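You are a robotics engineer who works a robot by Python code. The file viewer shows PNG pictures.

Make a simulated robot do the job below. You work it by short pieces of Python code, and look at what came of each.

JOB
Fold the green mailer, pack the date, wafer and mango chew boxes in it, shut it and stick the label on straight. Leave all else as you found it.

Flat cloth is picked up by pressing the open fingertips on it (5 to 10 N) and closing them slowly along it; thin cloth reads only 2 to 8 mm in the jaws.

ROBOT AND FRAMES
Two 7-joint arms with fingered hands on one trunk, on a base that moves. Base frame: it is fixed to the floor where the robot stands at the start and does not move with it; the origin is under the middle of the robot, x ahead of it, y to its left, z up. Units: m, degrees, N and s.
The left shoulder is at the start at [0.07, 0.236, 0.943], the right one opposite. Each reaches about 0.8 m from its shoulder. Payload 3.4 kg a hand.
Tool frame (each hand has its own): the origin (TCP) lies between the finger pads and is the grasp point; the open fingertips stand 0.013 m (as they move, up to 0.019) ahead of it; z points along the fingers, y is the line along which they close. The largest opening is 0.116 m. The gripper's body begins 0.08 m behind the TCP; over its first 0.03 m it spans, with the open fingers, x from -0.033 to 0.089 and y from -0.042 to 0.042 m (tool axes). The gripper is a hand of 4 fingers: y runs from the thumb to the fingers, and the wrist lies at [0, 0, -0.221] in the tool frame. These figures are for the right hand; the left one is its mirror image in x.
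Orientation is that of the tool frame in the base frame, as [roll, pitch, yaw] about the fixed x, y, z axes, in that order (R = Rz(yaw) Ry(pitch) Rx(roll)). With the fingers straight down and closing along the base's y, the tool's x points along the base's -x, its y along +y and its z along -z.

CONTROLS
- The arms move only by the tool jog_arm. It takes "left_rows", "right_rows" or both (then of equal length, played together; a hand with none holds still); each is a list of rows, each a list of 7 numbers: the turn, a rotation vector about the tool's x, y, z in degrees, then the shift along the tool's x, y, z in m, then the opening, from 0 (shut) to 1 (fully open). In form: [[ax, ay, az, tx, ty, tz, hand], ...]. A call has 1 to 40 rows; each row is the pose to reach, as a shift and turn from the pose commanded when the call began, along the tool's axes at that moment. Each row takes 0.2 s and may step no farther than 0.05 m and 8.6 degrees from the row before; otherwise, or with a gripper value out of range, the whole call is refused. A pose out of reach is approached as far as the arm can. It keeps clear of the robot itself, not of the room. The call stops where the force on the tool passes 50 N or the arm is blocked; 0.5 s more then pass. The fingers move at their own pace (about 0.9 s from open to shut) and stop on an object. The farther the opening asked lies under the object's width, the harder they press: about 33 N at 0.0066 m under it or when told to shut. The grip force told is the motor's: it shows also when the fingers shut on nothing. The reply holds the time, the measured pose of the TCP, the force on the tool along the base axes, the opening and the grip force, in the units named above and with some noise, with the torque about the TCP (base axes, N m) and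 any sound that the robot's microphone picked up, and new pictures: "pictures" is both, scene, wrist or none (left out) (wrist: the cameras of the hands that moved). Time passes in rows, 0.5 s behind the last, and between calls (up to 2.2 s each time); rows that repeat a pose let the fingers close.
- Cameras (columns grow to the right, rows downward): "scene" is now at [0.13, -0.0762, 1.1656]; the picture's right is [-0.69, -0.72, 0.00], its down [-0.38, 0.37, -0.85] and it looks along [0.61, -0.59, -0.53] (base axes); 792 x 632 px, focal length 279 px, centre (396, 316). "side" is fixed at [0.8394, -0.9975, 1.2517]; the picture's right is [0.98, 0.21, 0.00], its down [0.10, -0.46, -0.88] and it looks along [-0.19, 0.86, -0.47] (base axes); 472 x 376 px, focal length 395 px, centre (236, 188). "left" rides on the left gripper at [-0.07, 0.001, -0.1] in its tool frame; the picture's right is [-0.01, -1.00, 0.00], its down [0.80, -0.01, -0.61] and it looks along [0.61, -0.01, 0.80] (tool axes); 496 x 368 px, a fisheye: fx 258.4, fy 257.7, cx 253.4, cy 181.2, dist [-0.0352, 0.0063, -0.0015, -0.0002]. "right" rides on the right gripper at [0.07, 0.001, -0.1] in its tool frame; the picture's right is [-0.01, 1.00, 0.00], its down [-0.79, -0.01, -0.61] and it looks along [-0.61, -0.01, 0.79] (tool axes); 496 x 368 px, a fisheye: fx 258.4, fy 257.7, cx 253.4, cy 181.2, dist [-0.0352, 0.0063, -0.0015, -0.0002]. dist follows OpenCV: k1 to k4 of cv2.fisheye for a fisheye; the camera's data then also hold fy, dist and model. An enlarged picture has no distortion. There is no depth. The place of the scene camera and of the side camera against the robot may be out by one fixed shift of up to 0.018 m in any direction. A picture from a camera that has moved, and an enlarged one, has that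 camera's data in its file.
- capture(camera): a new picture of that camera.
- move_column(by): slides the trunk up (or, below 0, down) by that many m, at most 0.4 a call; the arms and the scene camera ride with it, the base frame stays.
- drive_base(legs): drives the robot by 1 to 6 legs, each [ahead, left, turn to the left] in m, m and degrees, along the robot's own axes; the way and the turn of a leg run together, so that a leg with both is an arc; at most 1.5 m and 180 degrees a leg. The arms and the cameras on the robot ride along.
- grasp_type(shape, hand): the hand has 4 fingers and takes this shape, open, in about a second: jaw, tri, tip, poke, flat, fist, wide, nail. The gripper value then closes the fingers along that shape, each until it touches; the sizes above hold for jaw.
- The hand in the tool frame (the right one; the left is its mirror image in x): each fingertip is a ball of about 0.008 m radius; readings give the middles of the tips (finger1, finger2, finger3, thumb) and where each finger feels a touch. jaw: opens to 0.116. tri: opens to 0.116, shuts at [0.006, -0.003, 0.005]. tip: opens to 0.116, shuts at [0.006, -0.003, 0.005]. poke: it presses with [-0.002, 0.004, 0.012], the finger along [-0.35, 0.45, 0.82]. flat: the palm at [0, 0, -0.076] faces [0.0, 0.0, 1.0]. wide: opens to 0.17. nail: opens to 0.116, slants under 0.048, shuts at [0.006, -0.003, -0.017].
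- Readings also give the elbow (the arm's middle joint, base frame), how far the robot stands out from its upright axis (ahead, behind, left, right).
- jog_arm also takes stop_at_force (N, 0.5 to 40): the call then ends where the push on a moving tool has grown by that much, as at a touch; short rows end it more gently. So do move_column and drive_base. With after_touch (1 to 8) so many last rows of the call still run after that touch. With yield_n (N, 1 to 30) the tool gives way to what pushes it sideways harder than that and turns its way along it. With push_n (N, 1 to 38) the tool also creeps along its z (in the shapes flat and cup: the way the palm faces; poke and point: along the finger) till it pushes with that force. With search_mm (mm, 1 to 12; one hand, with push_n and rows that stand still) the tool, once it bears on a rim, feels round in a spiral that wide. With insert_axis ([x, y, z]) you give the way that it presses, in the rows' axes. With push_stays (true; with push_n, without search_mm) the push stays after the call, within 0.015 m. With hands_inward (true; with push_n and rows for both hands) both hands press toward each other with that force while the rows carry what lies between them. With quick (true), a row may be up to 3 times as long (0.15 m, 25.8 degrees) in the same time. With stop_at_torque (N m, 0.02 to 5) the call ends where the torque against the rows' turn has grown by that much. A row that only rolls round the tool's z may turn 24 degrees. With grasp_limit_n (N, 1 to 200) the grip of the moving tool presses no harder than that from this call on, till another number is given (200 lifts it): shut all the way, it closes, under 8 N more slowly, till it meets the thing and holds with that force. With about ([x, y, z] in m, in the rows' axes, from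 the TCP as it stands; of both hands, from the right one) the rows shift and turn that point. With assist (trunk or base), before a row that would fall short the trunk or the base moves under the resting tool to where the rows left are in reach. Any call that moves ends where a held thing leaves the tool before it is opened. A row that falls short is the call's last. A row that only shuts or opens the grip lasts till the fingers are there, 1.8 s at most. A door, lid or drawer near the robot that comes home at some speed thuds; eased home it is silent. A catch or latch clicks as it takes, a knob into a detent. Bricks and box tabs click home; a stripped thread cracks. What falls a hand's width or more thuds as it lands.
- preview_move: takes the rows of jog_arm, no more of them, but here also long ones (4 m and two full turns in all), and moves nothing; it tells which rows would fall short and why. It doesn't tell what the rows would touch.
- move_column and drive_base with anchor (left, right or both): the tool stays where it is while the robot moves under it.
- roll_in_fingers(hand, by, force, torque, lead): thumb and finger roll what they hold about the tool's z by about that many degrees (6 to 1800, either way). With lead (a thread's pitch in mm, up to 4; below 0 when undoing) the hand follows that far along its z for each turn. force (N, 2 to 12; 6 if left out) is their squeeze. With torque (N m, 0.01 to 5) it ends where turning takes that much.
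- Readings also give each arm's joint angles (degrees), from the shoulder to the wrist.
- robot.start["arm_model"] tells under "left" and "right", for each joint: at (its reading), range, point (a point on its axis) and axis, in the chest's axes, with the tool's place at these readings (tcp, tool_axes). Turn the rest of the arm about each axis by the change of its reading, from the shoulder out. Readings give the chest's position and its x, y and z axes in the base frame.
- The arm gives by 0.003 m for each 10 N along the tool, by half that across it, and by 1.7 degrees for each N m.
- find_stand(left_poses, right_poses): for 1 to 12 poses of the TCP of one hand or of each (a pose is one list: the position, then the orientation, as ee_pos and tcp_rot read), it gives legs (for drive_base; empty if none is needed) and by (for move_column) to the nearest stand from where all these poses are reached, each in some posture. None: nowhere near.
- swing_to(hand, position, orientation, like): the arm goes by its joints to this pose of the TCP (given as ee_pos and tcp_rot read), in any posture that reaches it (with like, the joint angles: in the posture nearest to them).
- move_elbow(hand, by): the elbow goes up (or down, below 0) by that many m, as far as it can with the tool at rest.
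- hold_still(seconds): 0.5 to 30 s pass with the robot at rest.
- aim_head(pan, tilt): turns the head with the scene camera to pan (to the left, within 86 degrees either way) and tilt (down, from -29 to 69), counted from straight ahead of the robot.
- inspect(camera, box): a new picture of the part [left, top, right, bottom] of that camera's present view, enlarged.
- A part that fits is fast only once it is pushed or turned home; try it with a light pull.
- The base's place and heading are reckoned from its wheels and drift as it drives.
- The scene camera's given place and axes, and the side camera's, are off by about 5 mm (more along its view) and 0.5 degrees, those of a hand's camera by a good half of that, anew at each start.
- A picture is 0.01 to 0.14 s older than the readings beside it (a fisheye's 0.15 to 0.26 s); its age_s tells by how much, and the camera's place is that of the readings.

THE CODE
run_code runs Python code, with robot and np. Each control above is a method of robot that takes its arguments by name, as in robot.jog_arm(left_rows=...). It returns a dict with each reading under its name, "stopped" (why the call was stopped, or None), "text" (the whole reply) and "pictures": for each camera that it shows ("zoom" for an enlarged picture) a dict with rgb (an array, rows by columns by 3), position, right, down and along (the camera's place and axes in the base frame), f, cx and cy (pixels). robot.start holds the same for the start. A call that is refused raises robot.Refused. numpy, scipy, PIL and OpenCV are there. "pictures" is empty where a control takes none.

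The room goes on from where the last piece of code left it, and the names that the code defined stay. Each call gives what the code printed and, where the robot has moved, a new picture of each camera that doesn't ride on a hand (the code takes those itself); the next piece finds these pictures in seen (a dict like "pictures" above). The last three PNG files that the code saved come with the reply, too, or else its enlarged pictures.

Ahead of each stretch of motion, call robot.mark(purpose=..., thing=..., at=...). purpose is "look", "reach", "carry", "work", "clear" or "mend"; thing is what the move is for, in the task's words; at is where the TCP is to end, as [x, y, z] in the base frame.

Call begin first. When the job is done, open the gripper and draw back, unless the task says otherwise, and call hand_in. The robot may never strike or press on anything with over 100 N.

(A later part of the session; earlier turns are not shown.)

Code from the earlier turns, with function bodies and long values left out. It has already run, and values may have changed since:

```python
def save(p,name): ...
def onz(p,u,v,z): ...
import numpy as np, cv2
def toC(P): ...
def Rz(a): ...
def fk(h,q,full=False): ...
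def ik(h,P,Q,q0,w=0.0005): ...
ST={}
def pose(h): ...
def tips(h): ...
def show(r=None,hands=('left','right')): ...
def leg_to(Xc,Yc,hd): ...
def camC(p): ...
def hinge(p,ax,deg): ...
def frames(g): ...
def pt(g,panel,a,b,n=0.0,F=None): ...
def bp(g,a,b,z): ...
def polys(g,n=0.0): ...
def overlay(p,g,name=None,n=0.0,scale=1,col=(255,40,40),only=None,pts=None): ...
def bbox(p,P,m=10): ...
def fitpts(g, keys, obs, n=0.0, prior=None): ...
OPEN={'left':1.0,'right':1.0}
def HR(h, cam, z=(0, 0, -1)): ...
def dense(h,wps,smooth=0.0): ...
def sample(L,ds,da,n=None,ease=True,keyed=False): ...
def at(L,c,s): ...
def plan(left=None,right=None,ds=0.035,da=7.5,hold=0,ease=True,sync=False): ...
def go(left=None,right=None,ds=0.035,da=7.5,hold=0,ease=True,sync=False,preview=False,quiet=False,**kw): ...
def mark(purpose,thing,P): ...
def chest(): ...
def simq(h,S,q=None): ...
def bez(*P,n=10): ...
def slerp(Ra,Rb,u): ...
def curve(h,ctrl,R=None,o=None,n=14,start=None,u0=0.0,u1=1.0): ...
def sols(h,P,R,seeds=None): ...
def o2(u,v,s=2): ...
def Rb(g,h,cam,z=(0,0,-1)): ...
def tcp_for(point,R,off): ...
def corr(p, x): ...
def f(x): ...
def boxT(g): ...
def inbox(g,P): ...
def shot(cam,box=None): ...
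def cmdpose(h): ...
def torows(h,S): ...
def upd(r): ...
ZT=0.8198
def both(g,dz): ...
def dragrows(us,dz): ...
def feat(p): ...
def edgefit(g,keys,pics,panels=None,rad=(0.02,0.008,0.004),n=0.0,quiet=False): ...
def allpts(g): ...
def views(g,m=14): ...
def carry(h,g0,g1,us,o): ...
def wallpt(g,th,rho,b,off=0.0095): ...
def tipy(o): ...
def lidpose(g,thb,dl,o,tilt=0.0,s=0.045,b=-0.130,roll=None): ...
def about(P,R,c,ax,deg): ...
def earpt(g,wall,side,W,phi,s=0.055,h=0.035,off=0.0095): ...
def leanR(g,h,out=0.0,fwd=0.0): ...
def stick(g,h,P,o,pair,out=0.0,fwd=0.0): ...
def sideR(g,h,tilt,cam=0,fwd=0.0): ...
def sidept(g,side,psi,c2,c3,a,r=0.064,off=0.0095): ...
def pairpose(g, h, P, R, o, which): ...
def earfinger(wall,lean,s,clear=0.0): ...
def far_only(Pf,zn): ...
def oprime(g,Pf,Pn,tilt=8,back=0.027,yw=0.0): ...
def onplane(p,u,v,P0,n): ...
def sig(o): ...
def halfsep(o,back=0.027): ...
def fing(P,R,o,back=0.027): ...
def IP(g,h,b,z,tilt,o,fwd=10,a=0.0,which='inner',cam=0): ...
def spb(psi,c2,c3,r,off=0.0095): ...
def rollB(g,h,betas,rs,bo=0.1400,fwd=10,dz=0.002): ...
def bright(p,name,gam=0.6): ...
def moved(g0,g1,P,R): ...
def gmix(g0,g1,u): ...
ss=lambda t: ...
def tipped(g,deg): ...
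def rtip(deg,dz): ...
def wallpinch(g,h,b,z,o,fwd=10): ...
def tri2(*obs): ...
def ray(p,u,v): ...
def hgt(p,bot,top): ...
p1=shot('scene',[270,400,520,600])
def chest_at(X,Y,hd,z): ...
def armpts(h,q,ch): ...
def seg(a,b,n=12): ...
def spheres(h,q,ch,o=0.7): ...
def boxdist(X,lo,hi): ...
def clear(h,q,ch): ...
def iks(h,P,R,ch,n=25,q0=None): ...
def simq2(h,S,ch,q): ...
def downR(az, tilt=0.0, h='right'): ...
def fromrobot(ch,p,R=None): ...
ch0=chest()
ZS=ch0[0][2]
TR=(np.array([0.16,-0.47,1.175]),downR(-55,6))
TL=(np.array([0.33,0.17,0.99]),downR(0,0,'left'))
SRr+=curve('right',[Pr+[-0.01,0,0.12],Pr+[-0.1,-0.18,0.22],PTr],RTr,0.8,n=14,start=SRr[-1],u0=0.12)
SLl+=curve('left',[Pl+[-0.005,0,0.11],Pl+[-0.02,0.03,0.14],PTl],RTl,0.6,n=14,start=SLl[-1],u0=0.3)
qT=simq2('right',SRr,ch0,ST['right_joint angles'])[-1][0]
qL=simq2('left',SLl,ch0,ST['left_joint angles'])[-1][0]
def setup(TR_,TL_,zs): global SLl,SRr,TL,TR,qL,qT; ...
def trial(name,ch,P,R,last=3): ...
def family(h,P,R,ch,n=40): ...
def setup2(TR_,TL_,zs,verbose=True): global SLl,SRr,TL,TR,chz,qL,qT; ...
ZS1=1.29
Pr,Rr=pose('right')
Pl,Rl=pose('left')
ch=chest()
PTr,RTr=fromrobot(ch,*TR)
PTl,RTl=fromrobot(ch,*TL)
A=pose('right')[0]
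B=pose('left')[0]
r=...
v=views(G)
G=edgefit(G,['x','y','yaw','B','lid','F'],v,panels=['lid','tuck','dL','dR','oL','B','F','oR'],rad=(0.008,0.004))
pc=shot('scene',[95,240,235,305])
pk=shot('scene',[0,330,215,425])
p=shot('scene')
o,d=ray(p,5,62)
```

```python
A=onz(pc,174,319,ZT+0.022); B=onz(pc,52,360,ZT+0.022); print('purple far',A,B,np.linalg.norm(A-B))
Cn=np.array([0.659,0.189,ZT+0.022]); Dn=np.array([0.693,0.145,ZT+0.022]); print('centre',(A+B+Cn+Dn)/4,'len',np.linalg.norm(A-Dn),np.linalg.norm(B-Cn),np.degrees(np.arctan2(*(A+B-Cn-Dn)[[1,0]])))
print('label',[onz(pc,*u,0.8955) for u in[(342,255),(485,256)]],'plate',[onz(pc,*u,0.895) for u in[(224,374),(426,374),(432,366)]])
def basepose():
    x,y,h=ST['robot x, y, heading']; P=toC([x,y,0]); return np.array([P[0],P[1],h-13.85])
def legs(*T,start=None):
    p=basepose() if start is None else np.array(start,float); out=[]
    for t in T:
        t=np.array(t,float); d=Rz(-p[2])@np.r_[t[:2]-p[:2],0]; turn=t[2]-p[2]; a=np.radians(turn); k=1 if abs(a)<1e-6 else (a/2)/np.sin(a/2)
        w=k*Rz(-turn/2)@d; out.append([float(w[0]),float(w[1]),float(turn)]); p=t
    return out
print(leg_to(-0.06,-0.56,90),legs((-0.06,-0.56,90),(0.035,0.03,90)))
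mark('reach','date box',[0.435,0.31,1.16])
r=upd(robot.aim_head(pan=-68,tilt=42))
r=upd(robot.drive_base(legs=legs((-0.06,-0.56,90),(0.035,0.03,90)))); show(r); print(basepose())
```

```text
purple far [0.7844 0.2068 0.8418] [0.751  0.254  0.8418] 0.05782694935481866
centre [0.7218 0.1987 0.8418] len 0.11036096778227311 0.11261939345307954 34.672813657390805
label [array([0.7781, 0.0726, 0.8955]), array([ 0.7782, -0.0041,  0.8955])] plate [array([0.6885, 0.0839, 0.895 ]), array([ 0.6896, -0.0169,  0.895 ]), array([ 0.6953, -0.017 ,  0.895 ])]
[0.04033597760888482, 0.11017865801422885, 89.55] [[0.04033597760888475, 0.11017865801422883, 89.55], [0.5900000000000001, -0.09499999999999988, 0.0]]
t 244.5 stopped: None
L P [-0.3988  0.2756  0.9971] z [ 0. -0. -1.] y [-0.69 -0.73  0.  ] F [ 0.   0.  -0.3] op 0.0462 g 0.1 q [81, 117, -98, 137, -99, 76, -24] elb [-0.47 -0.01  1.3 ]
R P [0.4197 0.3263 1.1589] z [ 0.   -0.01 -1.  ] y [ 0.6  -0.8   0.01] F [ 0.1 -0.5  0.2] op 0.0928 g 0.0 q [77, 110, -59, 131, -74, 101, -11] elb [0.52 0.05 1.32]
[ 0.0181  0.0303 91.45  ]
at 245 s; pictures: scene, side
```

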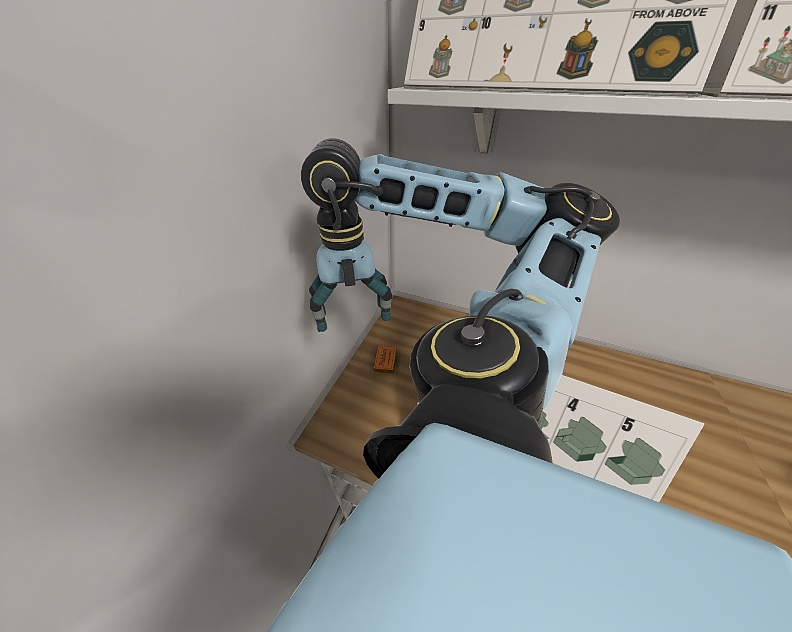

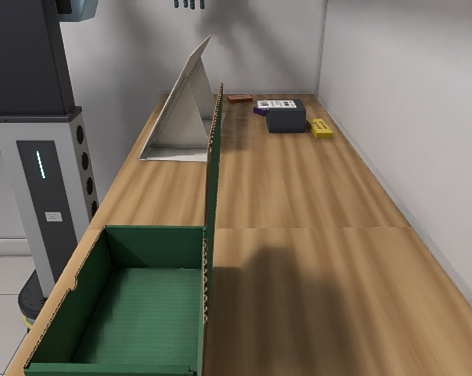

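```python
p=shot('scene'); pz=shot('scene',[280,280,430,460]); save(pz,'a.png'); pq=shot('scene',[620,350,792,520]); save(pq,'b.png'); save(shot('right'),'c.png')
print('counter corner',onz(p,293,444,ZT),'back',onz(p,393,296,ZT),onz(p,791,393,ZT),'seam',onz(p,713,374,ZT),'card top',onz(p,703,423,1.082))
print('orange',[onz(p,*u,ZT+0.0145) for u in[(379,345),(396,346),(391,370),(373,369)]])
```

```text
counter corner [0.2885 0.4451 0.8198] back [0.9009 0.455  0.8198] [ 0.9363 -0.7194  0.8198] seam [ 0.9311 -0.546   0.8198] card top [ 0.4877 -0.2339  1.082 ]
orange [array([0.6379, 0.3887, 0.8343]), array([0.655 , 0.3385, 0.8343]), array([0.5647, 0.3158, 0.8343]), array([0.5476, 0.3646, 0.8343])]
at 245 s; pictures: a.png, b.png, c.png
```

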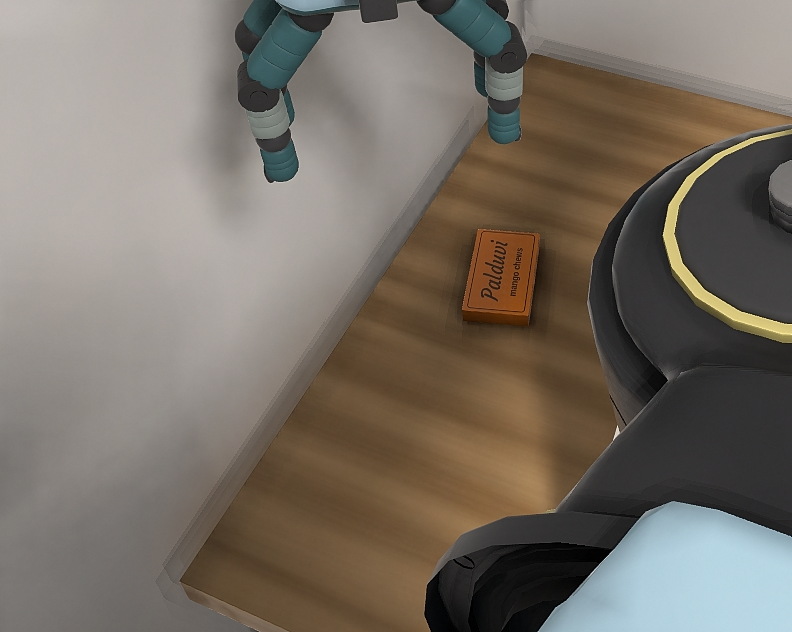

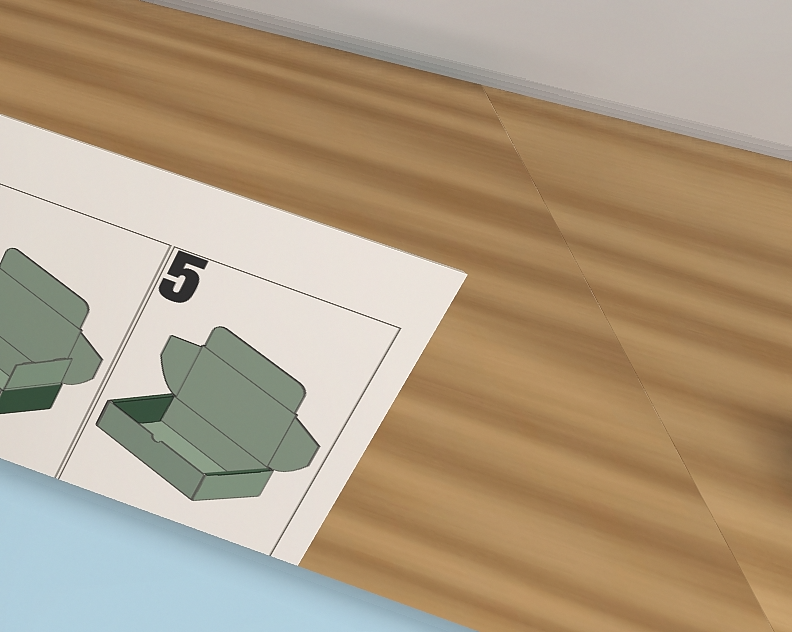

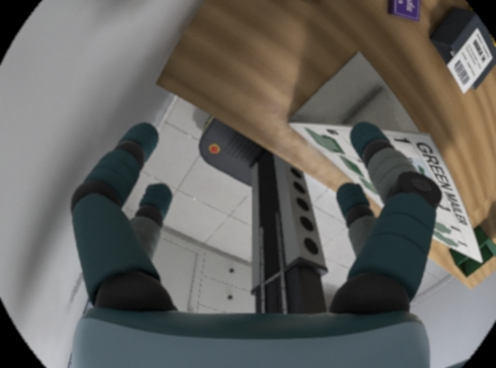

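```python
P0,R0=pose('right'); Pp=np.array([0.712,0.205,0.95]); Rp=downR(36,0)
W=curve('right',[np.r_[0.62,0.27,P0[2]],np.r_[Pp[:2],1.10],Pp],Rp,0.75,n=12)
Q=simq2('right',W,chest(),ST['right_joint angles']); print(np.round(Q[-1][0]),min(clear('right',q,chest())['card'] for q,e,a in Q))
mark('reach','date box',np.r_[Pp[:2],ZT+0.0155])
r=go(right=W,ds=0.04)
print(clear('right',ST['right_joint angles'],chest()))
pr=shot('right'); save(pr,'a.png')
pz=shot('right',bbox(pr,np.array([[0.712+0.075*i,0.205+0.075*j,ZT] for i in(-1,1) for j in(-1,1)]),2)); save(pz,'b.png')
```

```text
[  82.  117. -108.   79.  -81.   66.  -76.] 0.129
t 248.1 stopped: None
R P [0.7111 0.2029 0.9509] z [-0. -0. -1.] y [ 0.59 -0.81  0.  ] F [0.4 0.6 0. ] op 0.0867 g 0.0 q [81, 118, -107, 80, -81, 66, -75] elb [0.51 0.   1.29]
   | right joints allow a turn about the tool's z of: [250.0, -90.0]
{'card': 0.13, 'disp': 0.149, 'wall': 0.176, 'top': 0.195, 'lid': 0.555}
at 248 s; pictures: scene, side, a.png, b.png
```

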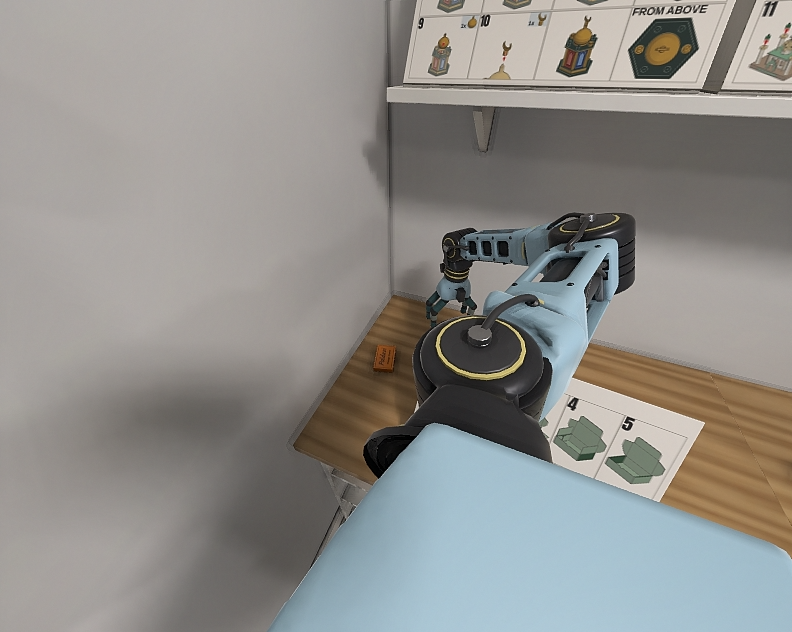

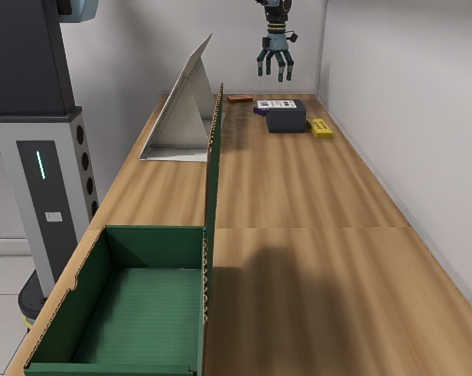

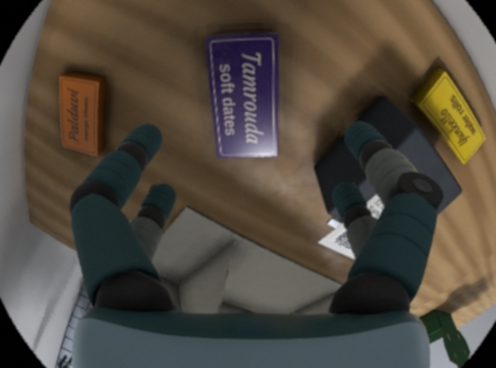

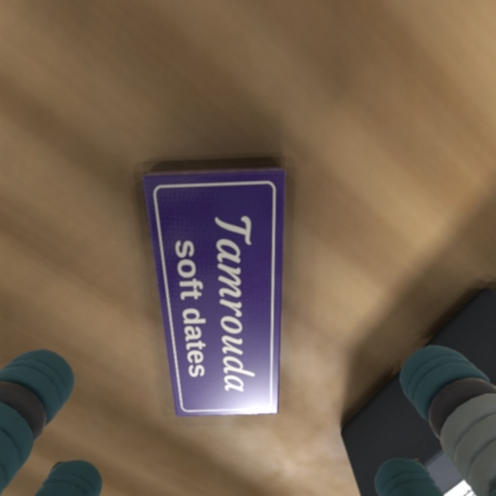

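```python
def rect(p,uv,z):
    X=np.array([onz(p,*u,z) for u in uv]); c=X.mean(0); e1=(X[0]+X[1]-X[2]-X[3])/2; e2=(X[1]+X[2]-X[0]-X[3])/2
    print('centre',c,'len',round(np.linalg.norm(e1),4),'az',round(np.degrees(np.arctan2(e1[1],e1[0])),1),'wid',round(np.linalg.norm(e2),4),'az',round(np.degrees(np.arctan2(e2[1],e2[0])),1)); return c,np.degrees(np.arctan2(e1[1],e1[0]))
cP,azP=rect(pz,[(144,174),(285,169),(278,414),(176,416)],ZT+0.022)
rect(pr,[(60,76),(102,77),(100,156),(62,150)],ZT+0.0145)
rect(pr,[(442,69),(417,99),(466,164),(484,145)],ZT+0.017)
```

```text
centre [0.7056 0.2116 0.8418] len 0.1157 az 37.3 wid 0.0574 az -52.9
centre [0.5958 0.3545 0.8343] len 0.0946 az 16.4 wid 0.0584 az -66.1
centre [0.8407 0.0113 0.8368] len 0.1418 az 92.8 wid 0.0426 az -179.5
at 248 s; pictures: none, as the robot has not moved
```

```python
Rp=downR(37.2,0); Pg=np.r_[cP[:2],ZT+0.016]
mark('reach','date box',Pg)
W=[(np.r_[cP[:2],0.90],Rp,0.72),(Pg+[0,0,0.012],Rp,0.70),(Pg,Rp,0.68)]
S=plan(right=W,ds=0.025)['right']+[(Pg,Rp,0.3),(Pg,Rp,0.3)]
Q=simq2('right',S,chest(),ST['right_joint angles']); print(np.round(Q[-1][0]),clear('right',Q[-1][0],chest()))
r=upd(robot.jog_arm(right_rows=torows('right',S),grasp_limit_n=14)); OPEN['right']=0.3; show(r,('right',))
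print(ST['right_fingertips'],clear('right',ST['right_joint angles'],chest()))
pr=shot('right'); save(pr,'a.png')
```

```text
[  88.  101. -140.   66.  -63.   45.  -83.] {'card': 0.081, 'disp': 0.079, 'wall': 0.176, 'top': 0.08, 'lid': 0.617}
t 250.8 stopped: None
R P [0.7067 0.2126 0.8356] z [ 0.    0.01 -1.  ] y [ 0.6  -0.8  -0.01] F [-0.4  0.3  0.3] op 0.052 g 13.9 q [87, 100, -140, 65, -60, 43, -84] elb [0.53 0.08 1.27]
   | left_mean force: [0.26, 0.11, -0.28]
   | right_mean force: [0.91, 0.4, 0.68]
   | right_touch: [[0.0184, 0.0297, 0.0052], [-0.0186, 0.0302, 0.0053], [-0.0191, -0.0286, 0.0045], [0.0179, -0.0278, 0.0042]]
   | right joints allow a turn about the tool's z of: [260.0, -90.0]
[[0.0193, 0.0349, 0.0051], [-0.0191, 0.0353, 0.0052], [-0.0186, -0.0324, 0.005], [0.0182, -0.0326, 0.0038]] {'card': 0.084, 'disp': 0.078, 'wall': 0.177, 'top': 0.081, 'lid': 0.621}
at 251 s; pictures: scene, side, a.png
```

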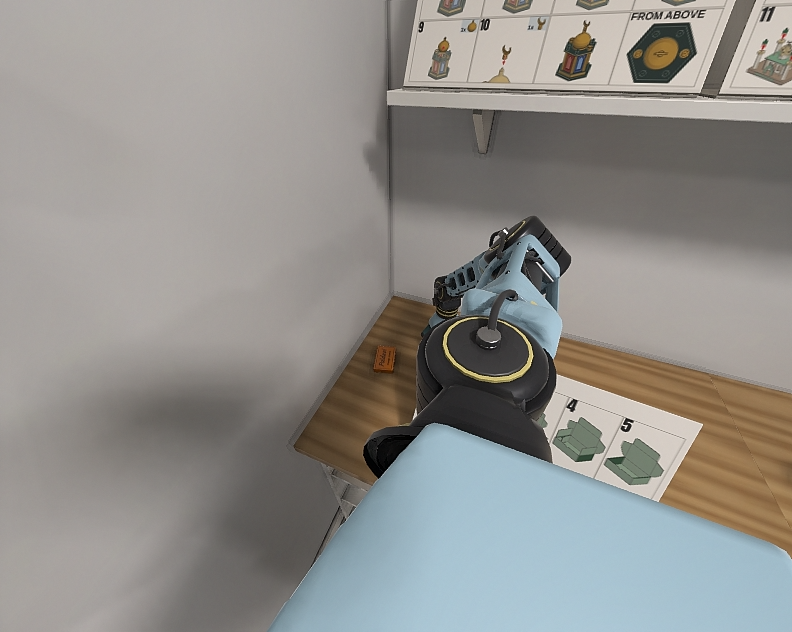

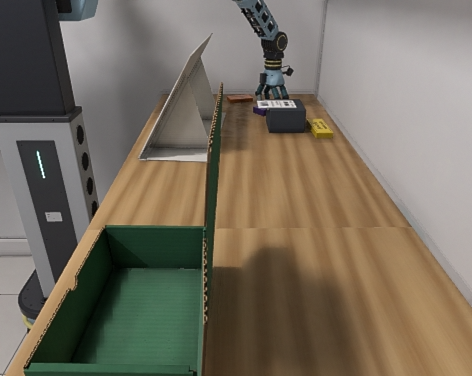

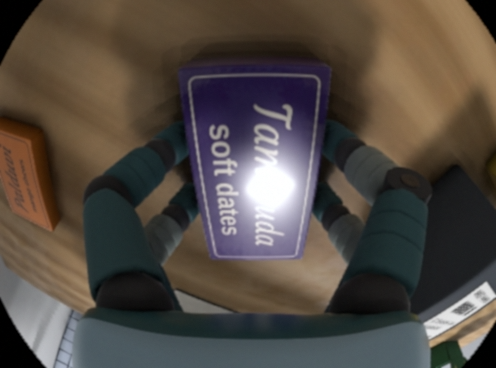

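```python
ch=chest(); P0,R0=pose('right'); PT,RT=fromrobot(ch,TR[0],downR(-137,0))
W=curve('right',[P0+[0,0,0.2],np.r_[P0[:2]+[-0.03,0.02],1.19],PT],RT,0.3,n=16,u0=0.22)
Q=simq2('right',W,ch,ST['right_joint angles'])
for (q,e,a),w in list(zip(Q,W))[1::3]+[(Q[-1],W[-1])]: print(np.round(q).astype(int),round(e,4),w[0],clear('right',q,ch))
SMc=chest_at(-0.05,-0.65,45,ZS1); P1,R1=fromrobot(SMc,TR[0],downR(-137,0)); Pd=bp(G,0.015,0.051,0.018)
W2=curve('right',[np.r_[Pd[:2],1.1],np.r_[Pd[:2],0.95],Pd],downR(-92,0),0.3,n=9,start=(P1,R1,0.3))
for (q,e,a),w in list(zip(simq2('right',W2,SMc,Q[-1][0]),W2))[::2]: print(np.round(q).astype(int),round(e,4),w[0],clear('right',q,SMc))
```

```text
[  81  112 -116   77  -76   57  -76] 0.0 [0.7049 0.2136 0.9082] {'card': 0.113, 'disp': 0.122, 'wall': 0.175, 'top': 0.152, 'lid': 0.578}
[ 76 121 -96  88 -82  72 -61] 0.0 [0.6919 0.2198 1.0055] {'card': 0.11, 'disp': 0.205, 'wall': 0.18, 'top': 0.25, 'lid': 0.551}
[ 74 126 -81  98 -81  84 -34] 0.0 [0.6593 0.2333 1.084 ] {'card': 0.125, 'disp': 0.281, 'wall': 0.171, 'top': 0.328, 'lid': 0.541}
[ 72 128 -70 109 -78  92  -3] 0.0 [0.5993 0.2557 1.1382] {'card': 0.139, 'disp': 0.345, 'wall': 0.148, 'top': 0.382, 'lid': 0.541}
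[ 69 125 -59 123 -73  95  37] 0.0 [0.5041 0.2889 1.1626] {'card': 0.155, 'disp': 0.386, 'wall': 0.114, 'top': 0.407, 'lid': 0.557}
[ 66 114 -51 133 -71  96  70] 0.0 [0.4171 0.3179 1.1596] {'card': 0.166, 'disp': 0.409, 'wall': 0.078, 'top': 0.404, 'lid': 0.598}
[ 64 113 -55 132 -75  91  69] 0.0 [ 0.4438 -0.7339  1.1368] {'card': 0.472, 'disp': 0.759, 'wall': 0.474, 'top': 0.381, 'lid': 0.099}
[ 59 111 -63 129 -83  81  68] 0.0 [ 0.4615 -0.7325  1.0748] {'card': 0.451, 'disp': 0.726, 'wall': 0.457, 'top': 0.319, 'lid': 0.043}
[ 53 106 -72 126 -93  70  69] 0.0 [ 0.4705 -0.7318  0.9988] {'card': 0.438, 'disp': 0.696, 'wall': 0.447, 'top': 0.243, 'lid': 0.019}
[  47   97  -79  118 -102   59   72] 0.0 [ 0.4739 -0.7316  0.9174] {'card': 0.437, 'disp': 0.674, 'wall': 0.444, 'top': 0.162, 'lid': 0.01}
[  41   87  -85  108 -108   50   74] 0.0 [ 0.4744 -0.7316  0.8391] {'card': 0.44, 'disp': 0.662, 'wall': 0.444, 'top': 0.083, 'lid': 0.009}
at 251 s; pictures: none, as the robot has not moved
```

```python
mark('carry','date box',Pd)
r=go(right=W,ds=0.045,da=8)
print(ST['right_touch'])
if not r['stopped'] and ST['right_opening']>0.045:
    r=upd(robot.drive_base(legs=legs((-0.02,-0.46,90),(-0.05,-0.65,45)))); show(r,('right',)); print(basepose())
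p=shot('scene'); pz=shot('scene',bbox(p,allpts(G),25)); overlay(pz,G,'a.png'); overlay(shot('right'),G,'b.png')
```

```text
t 254.5 stopped: None
R P [0.416  0.3191 1.1592] z [-0. -0. -1.] y [-0.71 -0.7   0.  ] F [ 0.  -0.4 -1.5] op 0.0519 g 13.9 q [60, 116, -46, 133, -69, 93, 69] elb [0.51 0.03 1.36]
   | right_touch: [[0.0193, 0.0298, 0.0053], [-0.0191, 0.0303, 0.0051], [-0.019, -0.0275, 0.0037], [0.0172, -0.0277, 0.0038]]
   | right joints allow a turn about the tool's z of: [120.0, -240.0]
[[0.0193, 0.0298, 0.0053], [-0.0191, 0.0303, 0.0051], [-0.019, -0.0275, 0.0037], [0.0172, -0.0277, 0.0038]]
t 259.7 stopped: None
R P [ 0.4277 -0.7424  1.159 ] z [-0.  0. -1.] y [-1.    0.06  0.  ] F [ 0.8  0.6 -1.2] op 0.0513 g 14.0 q [60, 116, -46, 133, -69, 93, 69] elb [ 0.28 -1.01  1.36]
   | right_touch: [[0.0194, 0.0298, 0.0043], [-0.019, 0.0301, 0.0037], [-0.0194, -0.0286, 0.004], [0.0186, -0.0289, 0.004]]
[-0.0505 -0.6467 43.55  ]
at 260 s; pictures: scene, side, a.png, b.png
```

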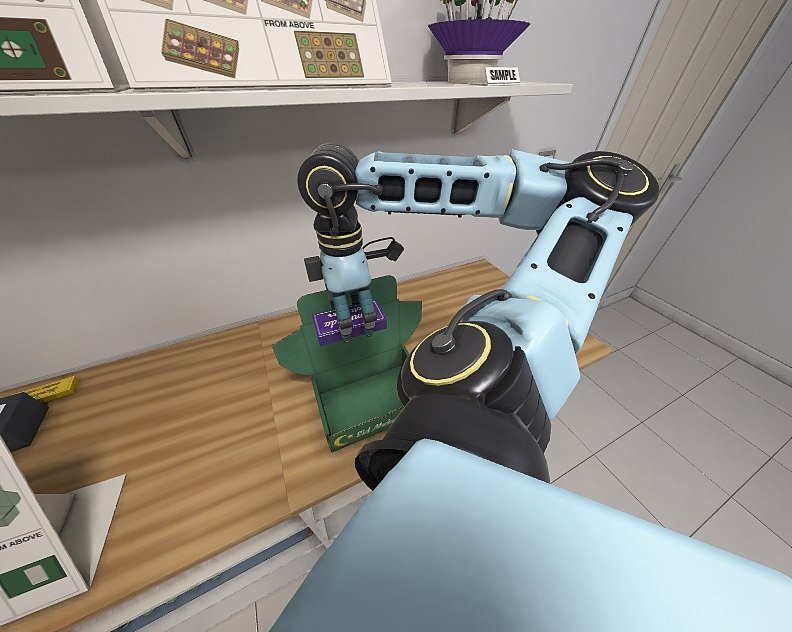

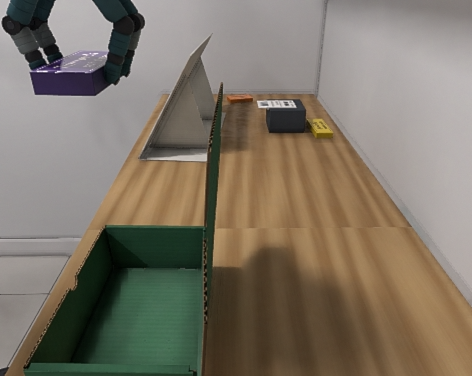

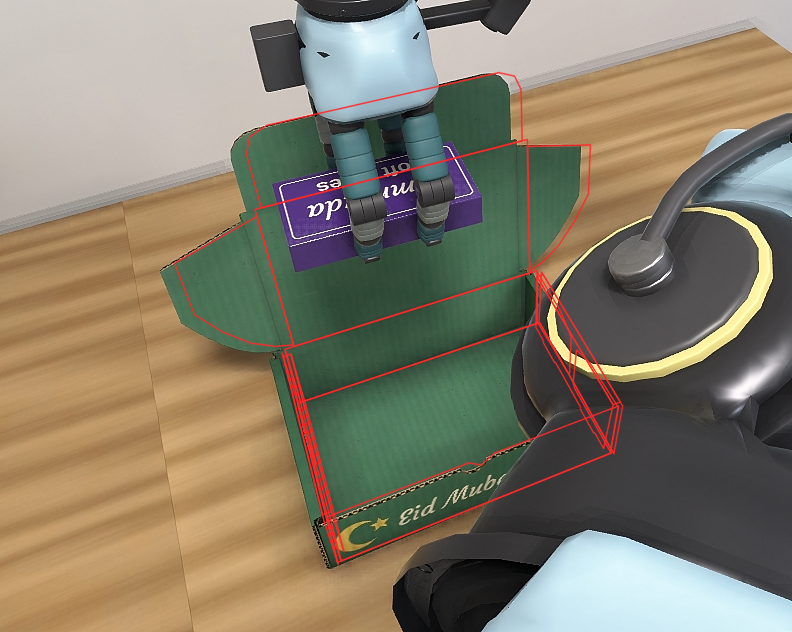

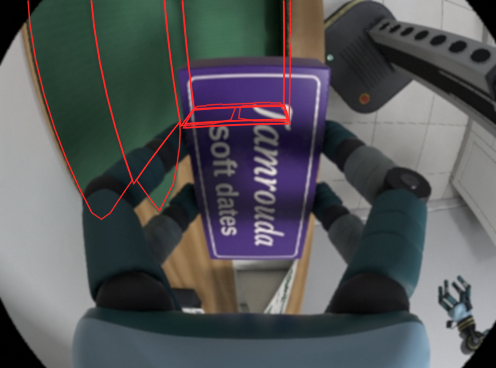

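```python
GW=dict(G)  # world-fixed pose from before the drives
pr=shot('right')
G=edgefit(dict(G,y=G['y']+0.009,F=88),['x','y','yaw'],[pz,pr],panels=['lid','tuck','dL','dR','oL','B','F','oR'],rad=(0.012,0.008,0.004))
overlay(pz,G,'a.png'); overlay(pr,G,'b.png')
P,R=pose('right')
for hz in(0.022,0.026):
    X=np.array([R.T@(onplane(pr,*u,P+R@[0,0,0.016-hz],R[:,2])-P) for u in[(179,69),(330,69),(302,259),(210,257)]]); print(hz,X[:,:2].round(4).tolist())
X=np.array([R.T@(onplane(pz,*u,P+R@[0,0.0297,0],R[:,1])-P) for u in[(290,246),(295,270),(482,197),(482,222)]]); print(X.round(4))
X=np.array([R.T@(onplane(pz,*u,P+R@[0,-0.028,0],R[:,1])-P) for u in[(290,246),(295,270),(482,197),(482,222)]]); print(X.round(4)); print(R.round(2))
```

```text
{'x': 0.4575, 'y': -0.7715, 'yaw': -1.2732} n [122, 26] med 0.67
0.022 [[0.0542, -0.0284], [0.0538, 0.0282], [-0.0614, 0.0293], [-0.0586, -0.0288]]
0.026 [[0.055, -0.0272], [0.0546, 0.027], [-0.0557, 0.028], [-0.053, -0.0276]]
[[-0.0633  0.0297 -0.0046]
 [-0.0639  0.0297  0.015 ]
 [ 0.0515  0.0297 -0.0042]
 [ 0.0512  0.0297  0.0167]]
[[-0.0633 -0.028   0.0508]
 [-0.064  -0.028   0.0738]
 [ 0.0716 -0.028   0.0513]
 [ 0.0712 -0.028   0.0758]]
[[-0.06 -1.   -0.  ]
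 [-1.    0.06  0.  ]
 [-0.    0.   -1.  ]]
at 260 s; pictures: a.png, b.png
```

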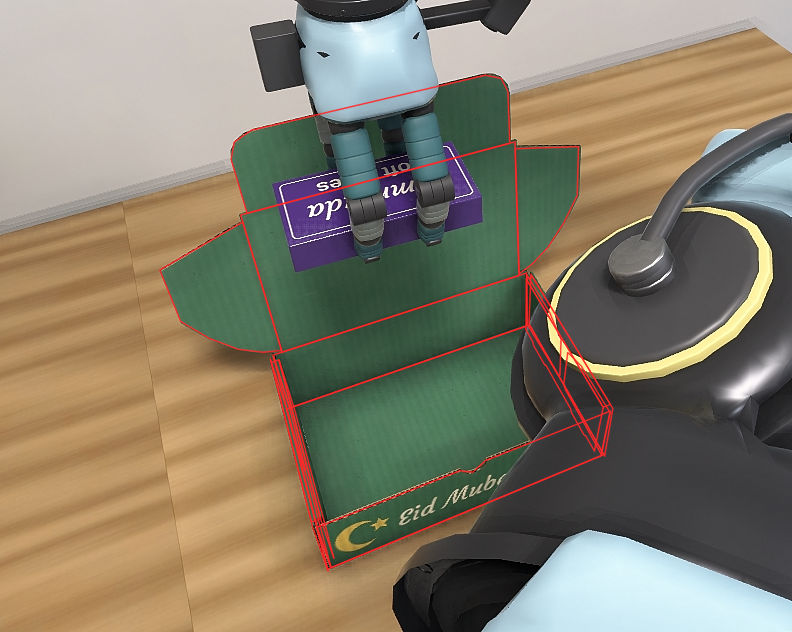

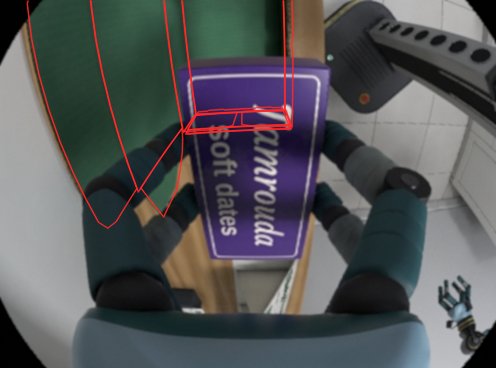

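```python
P0,R0=pose('right'); Rd=downR(G['yaw']-90,0); Pd=bp(G,0.0135,0.0475,0.0183)
W=curve('right',[np.r_[Pd[:2]+[-0.01,0],1.08],np.r_[Pd[:2],1.0],Pd+[0,0,0.09]],Rd,0.3,n=10,u1=0.6)
mark('carry','date box',Pd)
r=go(right=W,ds=0.04)
p=shot('scene'); pz=shot('scene',bbox(p,allpts(G),25)); overlay(pz,G,'a.png'); overlay(shot('right'),G,'b.png')
ps=shot('side',[0,100,260,376]); save(ps,'c.png')
```

```text
t 262.3 stopped: None
R P [ 0.4711 -0.7265  0.928 ] z [ 0.  0. -1.] y [-1.    0.02 -0.  ] F [ 0.2  0.7 -1.6] op 0.0513 g 14.3 q [38, 97, -68, 120, -100, 61, 71] elb [ 0.35 -0.97  1.3 ]
   | right_touch: [[0.0193, 0.0307, 0.0049], [-0.0195, 0.0298, 0.0039], [-0.0197, -0.0281, 0.0038], [0.0187, -0.0283, 0.0046]]
   | right joints allow a turn about the tool's z of: [100.0, -240.0]
at 262 s; pictures: scene, side, a.png, b.png, c.png
```

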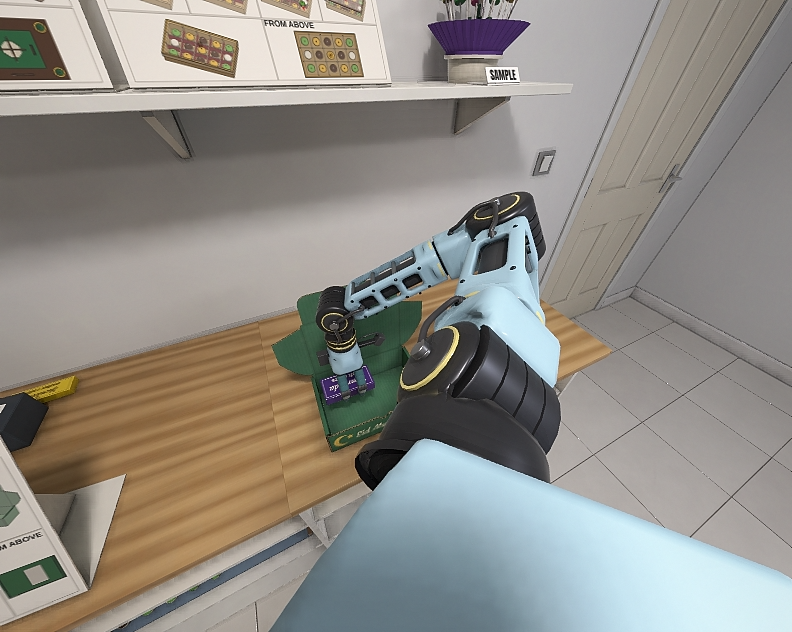

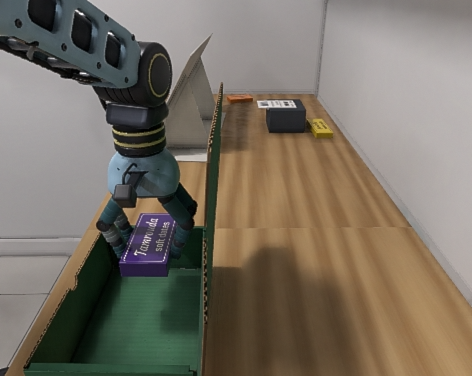

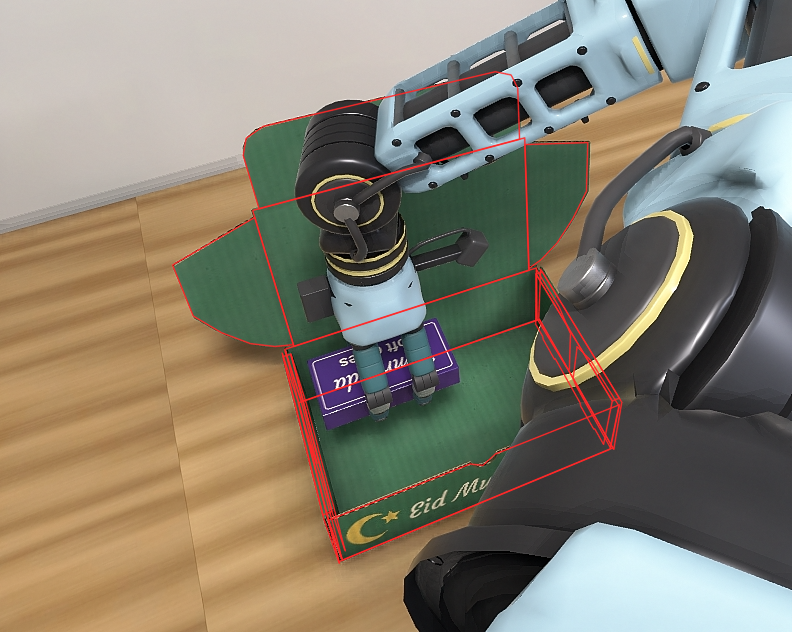

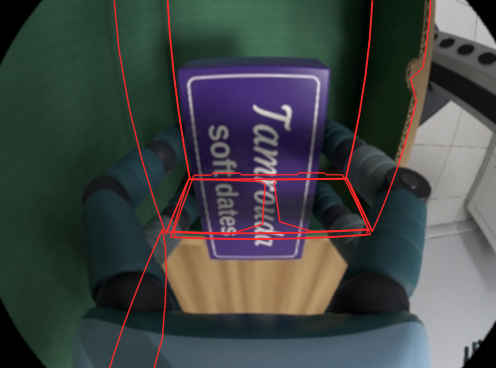

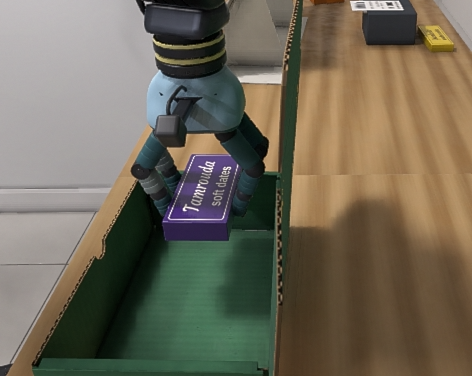

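```python
S=plan(right=[(Pd+[0,0,0.008],Rd,0.3)],ds=0.025,ease=False)['right']+[(Pd+[0,0,0.002],Rd,0.3),(Pd,Rd,0.3),(Pd,Rd,0.3)]
r=upd(robot.jog_arm(right_rows=torows('right',S))); show(r,('right',))
if abs(ST['right_ft_force'][2])<8:
    ch=chest(); PT,RT=fromrobot(ch,TR[0],downR(-87,0))
    mark('clear','date box',PT)
    S=[(Pd,Rd,0.56),(Pd+[0,0,0.012],Rd,0.57),(Pd+[-0.002,0,0.04],Rd,0.57),(Pd+[-0.005,0,0.075],Rd,0.57)]
    S+=curve('right',[Pd+[-0.015,0,0.17],PT+[0,0,-0.04],PT],RT,0.8,n=8,start=S[-1],u0=0.12)
    r=upd(robot.jog_arm(right_rows=torows('right',S))); OPEN['right']=0.8; show(r,('right',))
p=shot('scene'); pz=shot('scene',bbox(p,allpts(G),25)); overlay(pz,G,'a.png'); overlay(shot('right'),G,'b.png')
```

```text
t 263.8 stopped: None
R P [ 0.4718 -0.7246  0.8391] z [-0.  0. -1.] y [-1.    0.02  0.  ] F [ 0.5 -0.3 -1.2] op 0.0513 g 14.9 q [32, 85, -72, 108, -109, 54, 73] elb [ 0.37 -0.94  1.25]
   | right_touch: [[0.0193, 0.0302, 0.0046], [-0.0192, 0.0295, 0.0033], [-0.0183, -0.0282, 0.0043], [0.0171, -0.0282, 0.0042]]
   | right joints allow a turn about the tool's z of: [100.0, -240.0]
t 266.7 stopped: None
R P [ 0.4273 -0.7445  1.1609] z [ 0. -0. -1.] y [-0.69 -0.73  0.  ] F [-0.   0.7  0.1] op 0.0925 g 0.1 q [60, 117, -46, 133, -69, 93, 19] elb [ 0.28 -1.01  1.36]
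   | right joints allow a turn about the tool's z of: [170.0, -190.0]
at 267 s; pictures: scene, side, a.png, b.png
```

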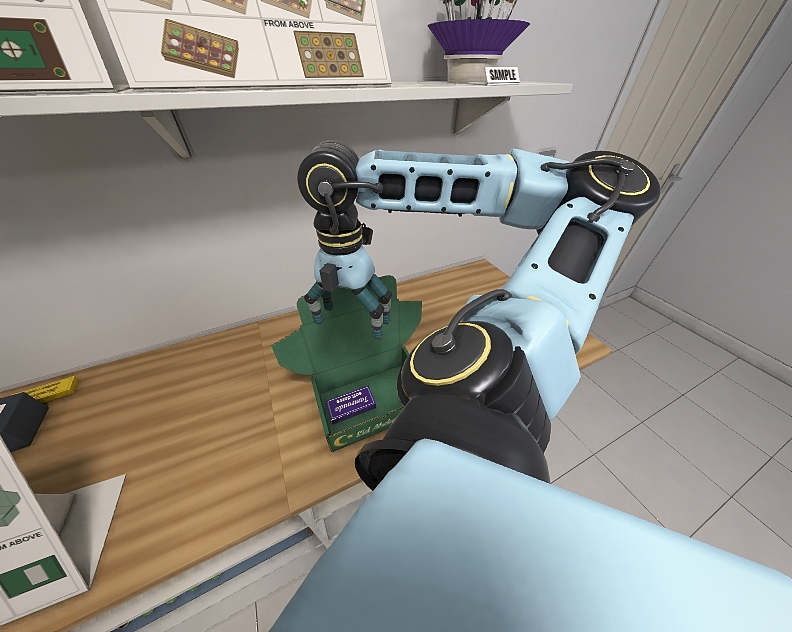

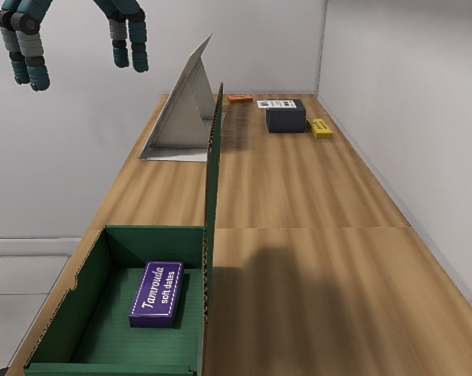

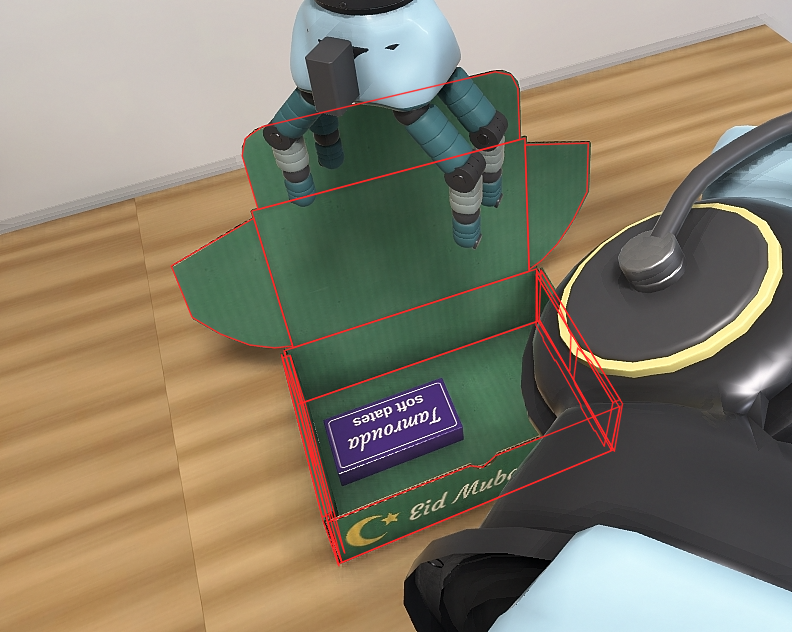

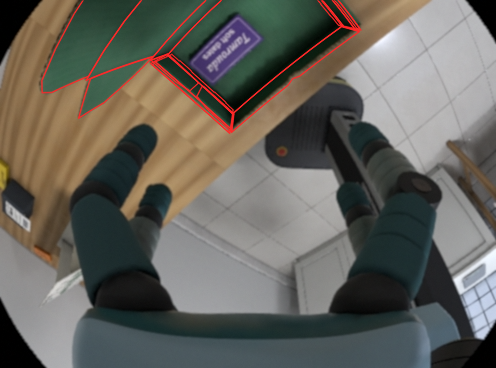

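```python
pb_=shot('right',[255,70,375,185]); save(pb_,'a.png')
bpz=basepose()
def torob(o,d,b): return Rz(-b[2])@(o-np.r_[b[:2],0]),Rz(-b[2])@d
pr=shot('right')
rs=[torob(*ray(p1,269,435),np.array([-0.0151,-0.6557,0.45])),torob(*ray(pr,282,152),bpz)]
A=np.zeros((3,3));b=np.zeros(3)
for o,d in rs: M=np.eye(3)-np.outer(d,d);A+=M;b+=M@o
X=np.linalg.solve(A,b); print('button',X,[np.linalg.norm(np.cross(X-o,d)) for o,d in rs])
for h in(X[2]-0.02,0.1): print(h,[ (Rz(-bpz[2])@(onz(pr,*u,h)-np.r_[bpz[:2],0]))[:2] for u in[(290,168),(320,169),(266,150),(340,82),(361,100)]])
def drift(g): # odometry frame -> world frame, from the mailer's two poses
    return boxT(dict(GW,roll=0))@np.linalg.inv(boxT(dict(g,roll=0,z=GW['z'])))
DW=drift(G)
def worldbase():
    b=basepose(); P=DW@np.r_[b[:2],0,1]; return np.array([P[0],P[1],b[2]+np.degrees(np.arctan2(DW[1,0],DW[0,0]))])
print(basepose(),worldbase())
X=np.array([inbox(G,onz(pz,*u,ZT+0.003+0.021)).ravel() for u in[(328,421),(441,379),(463,427),(340,474)]]); print(X)
```

```text
button [0.1346 0.1197 0.2614] [np.float64(0.00447136735093286), np.float64(0.004471367350932864)]
0.24138623053876798 [array([0.0792, 0.2179]), array([-0.0718,  0.216 ]), array([0.202 , 0.1232]), array([-0.0857, -0.2292]), array([-0.1986, -0.1613])]
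0.1 [array([0.0509, 0.3136]), array([-0.1209,  0.3115]), array([0.1908, 0.2058]), array([-0.1368, -0.1954]), array([-0.2653, -0.1181])]
[-0.0504 -0.6466 43.55  ] [-0.0485 -0.6499 42.7876]
[[ 0.0368  0.1065  0.0227]
 [ 0.0385 -0.0044  0.0227]
 [-0.0184 -0.0058  0.0227]
 [-0.0187  0.1089  0.0227]]
at 267 s; pictures: a.png
```

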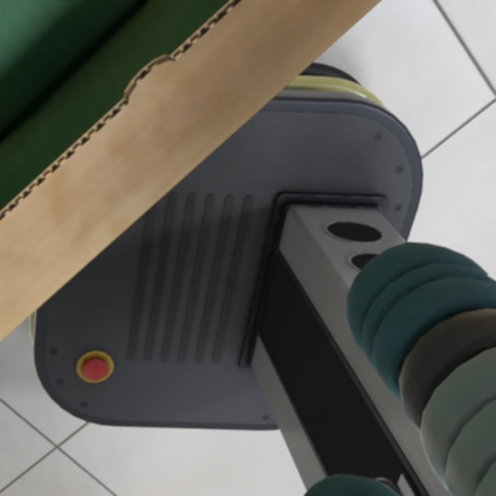

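```python
mark('reach','wafer box',[0.855,0.0,0.832])
r=upd(robot.drive_base(legs=legs((-0.03,-0.50,89.3),(0.078,-0.09,89.3),start=worldbase()))); show(r,('right',)); print(basepose(),worldbase())
r=upd(robot.grasp_type(shape='wide',hand='right')); OPEN['right']=1.0; print(ST['right_fingertips'],ST['right_opening'])
p=shot('scene'); pr=shot('right'); save(pr,'a.png'); pq=shot('scene',[560,330,792,520]); save(pq,'b.png')
```

```text
t 272.1 stopped: None
R P [0.4601 0.1996 1.1596] z [-0. -0. -1.] y [ 0.07 -1.    0.  ] F [-0.4  0.3  0.7] op 0.0925 g 0.0 q [60, 116, -46, 133, -69, 93, 19] elb [ 0.55 -0.09  1.35]
[ 0.0635 -0.0861 90.55  ] [ 0.0729 -0.0909 89.7876]
[[0.0188, 0.0945, -0.0122], [-0.0191, 0.0938, -0.0124], [-0.0186, -0.0942, -0.0135], [0.0182, -0.0946, -0.0122]] 0.1698
at 273 s; pictures: scene, side, a.png, b.png
```

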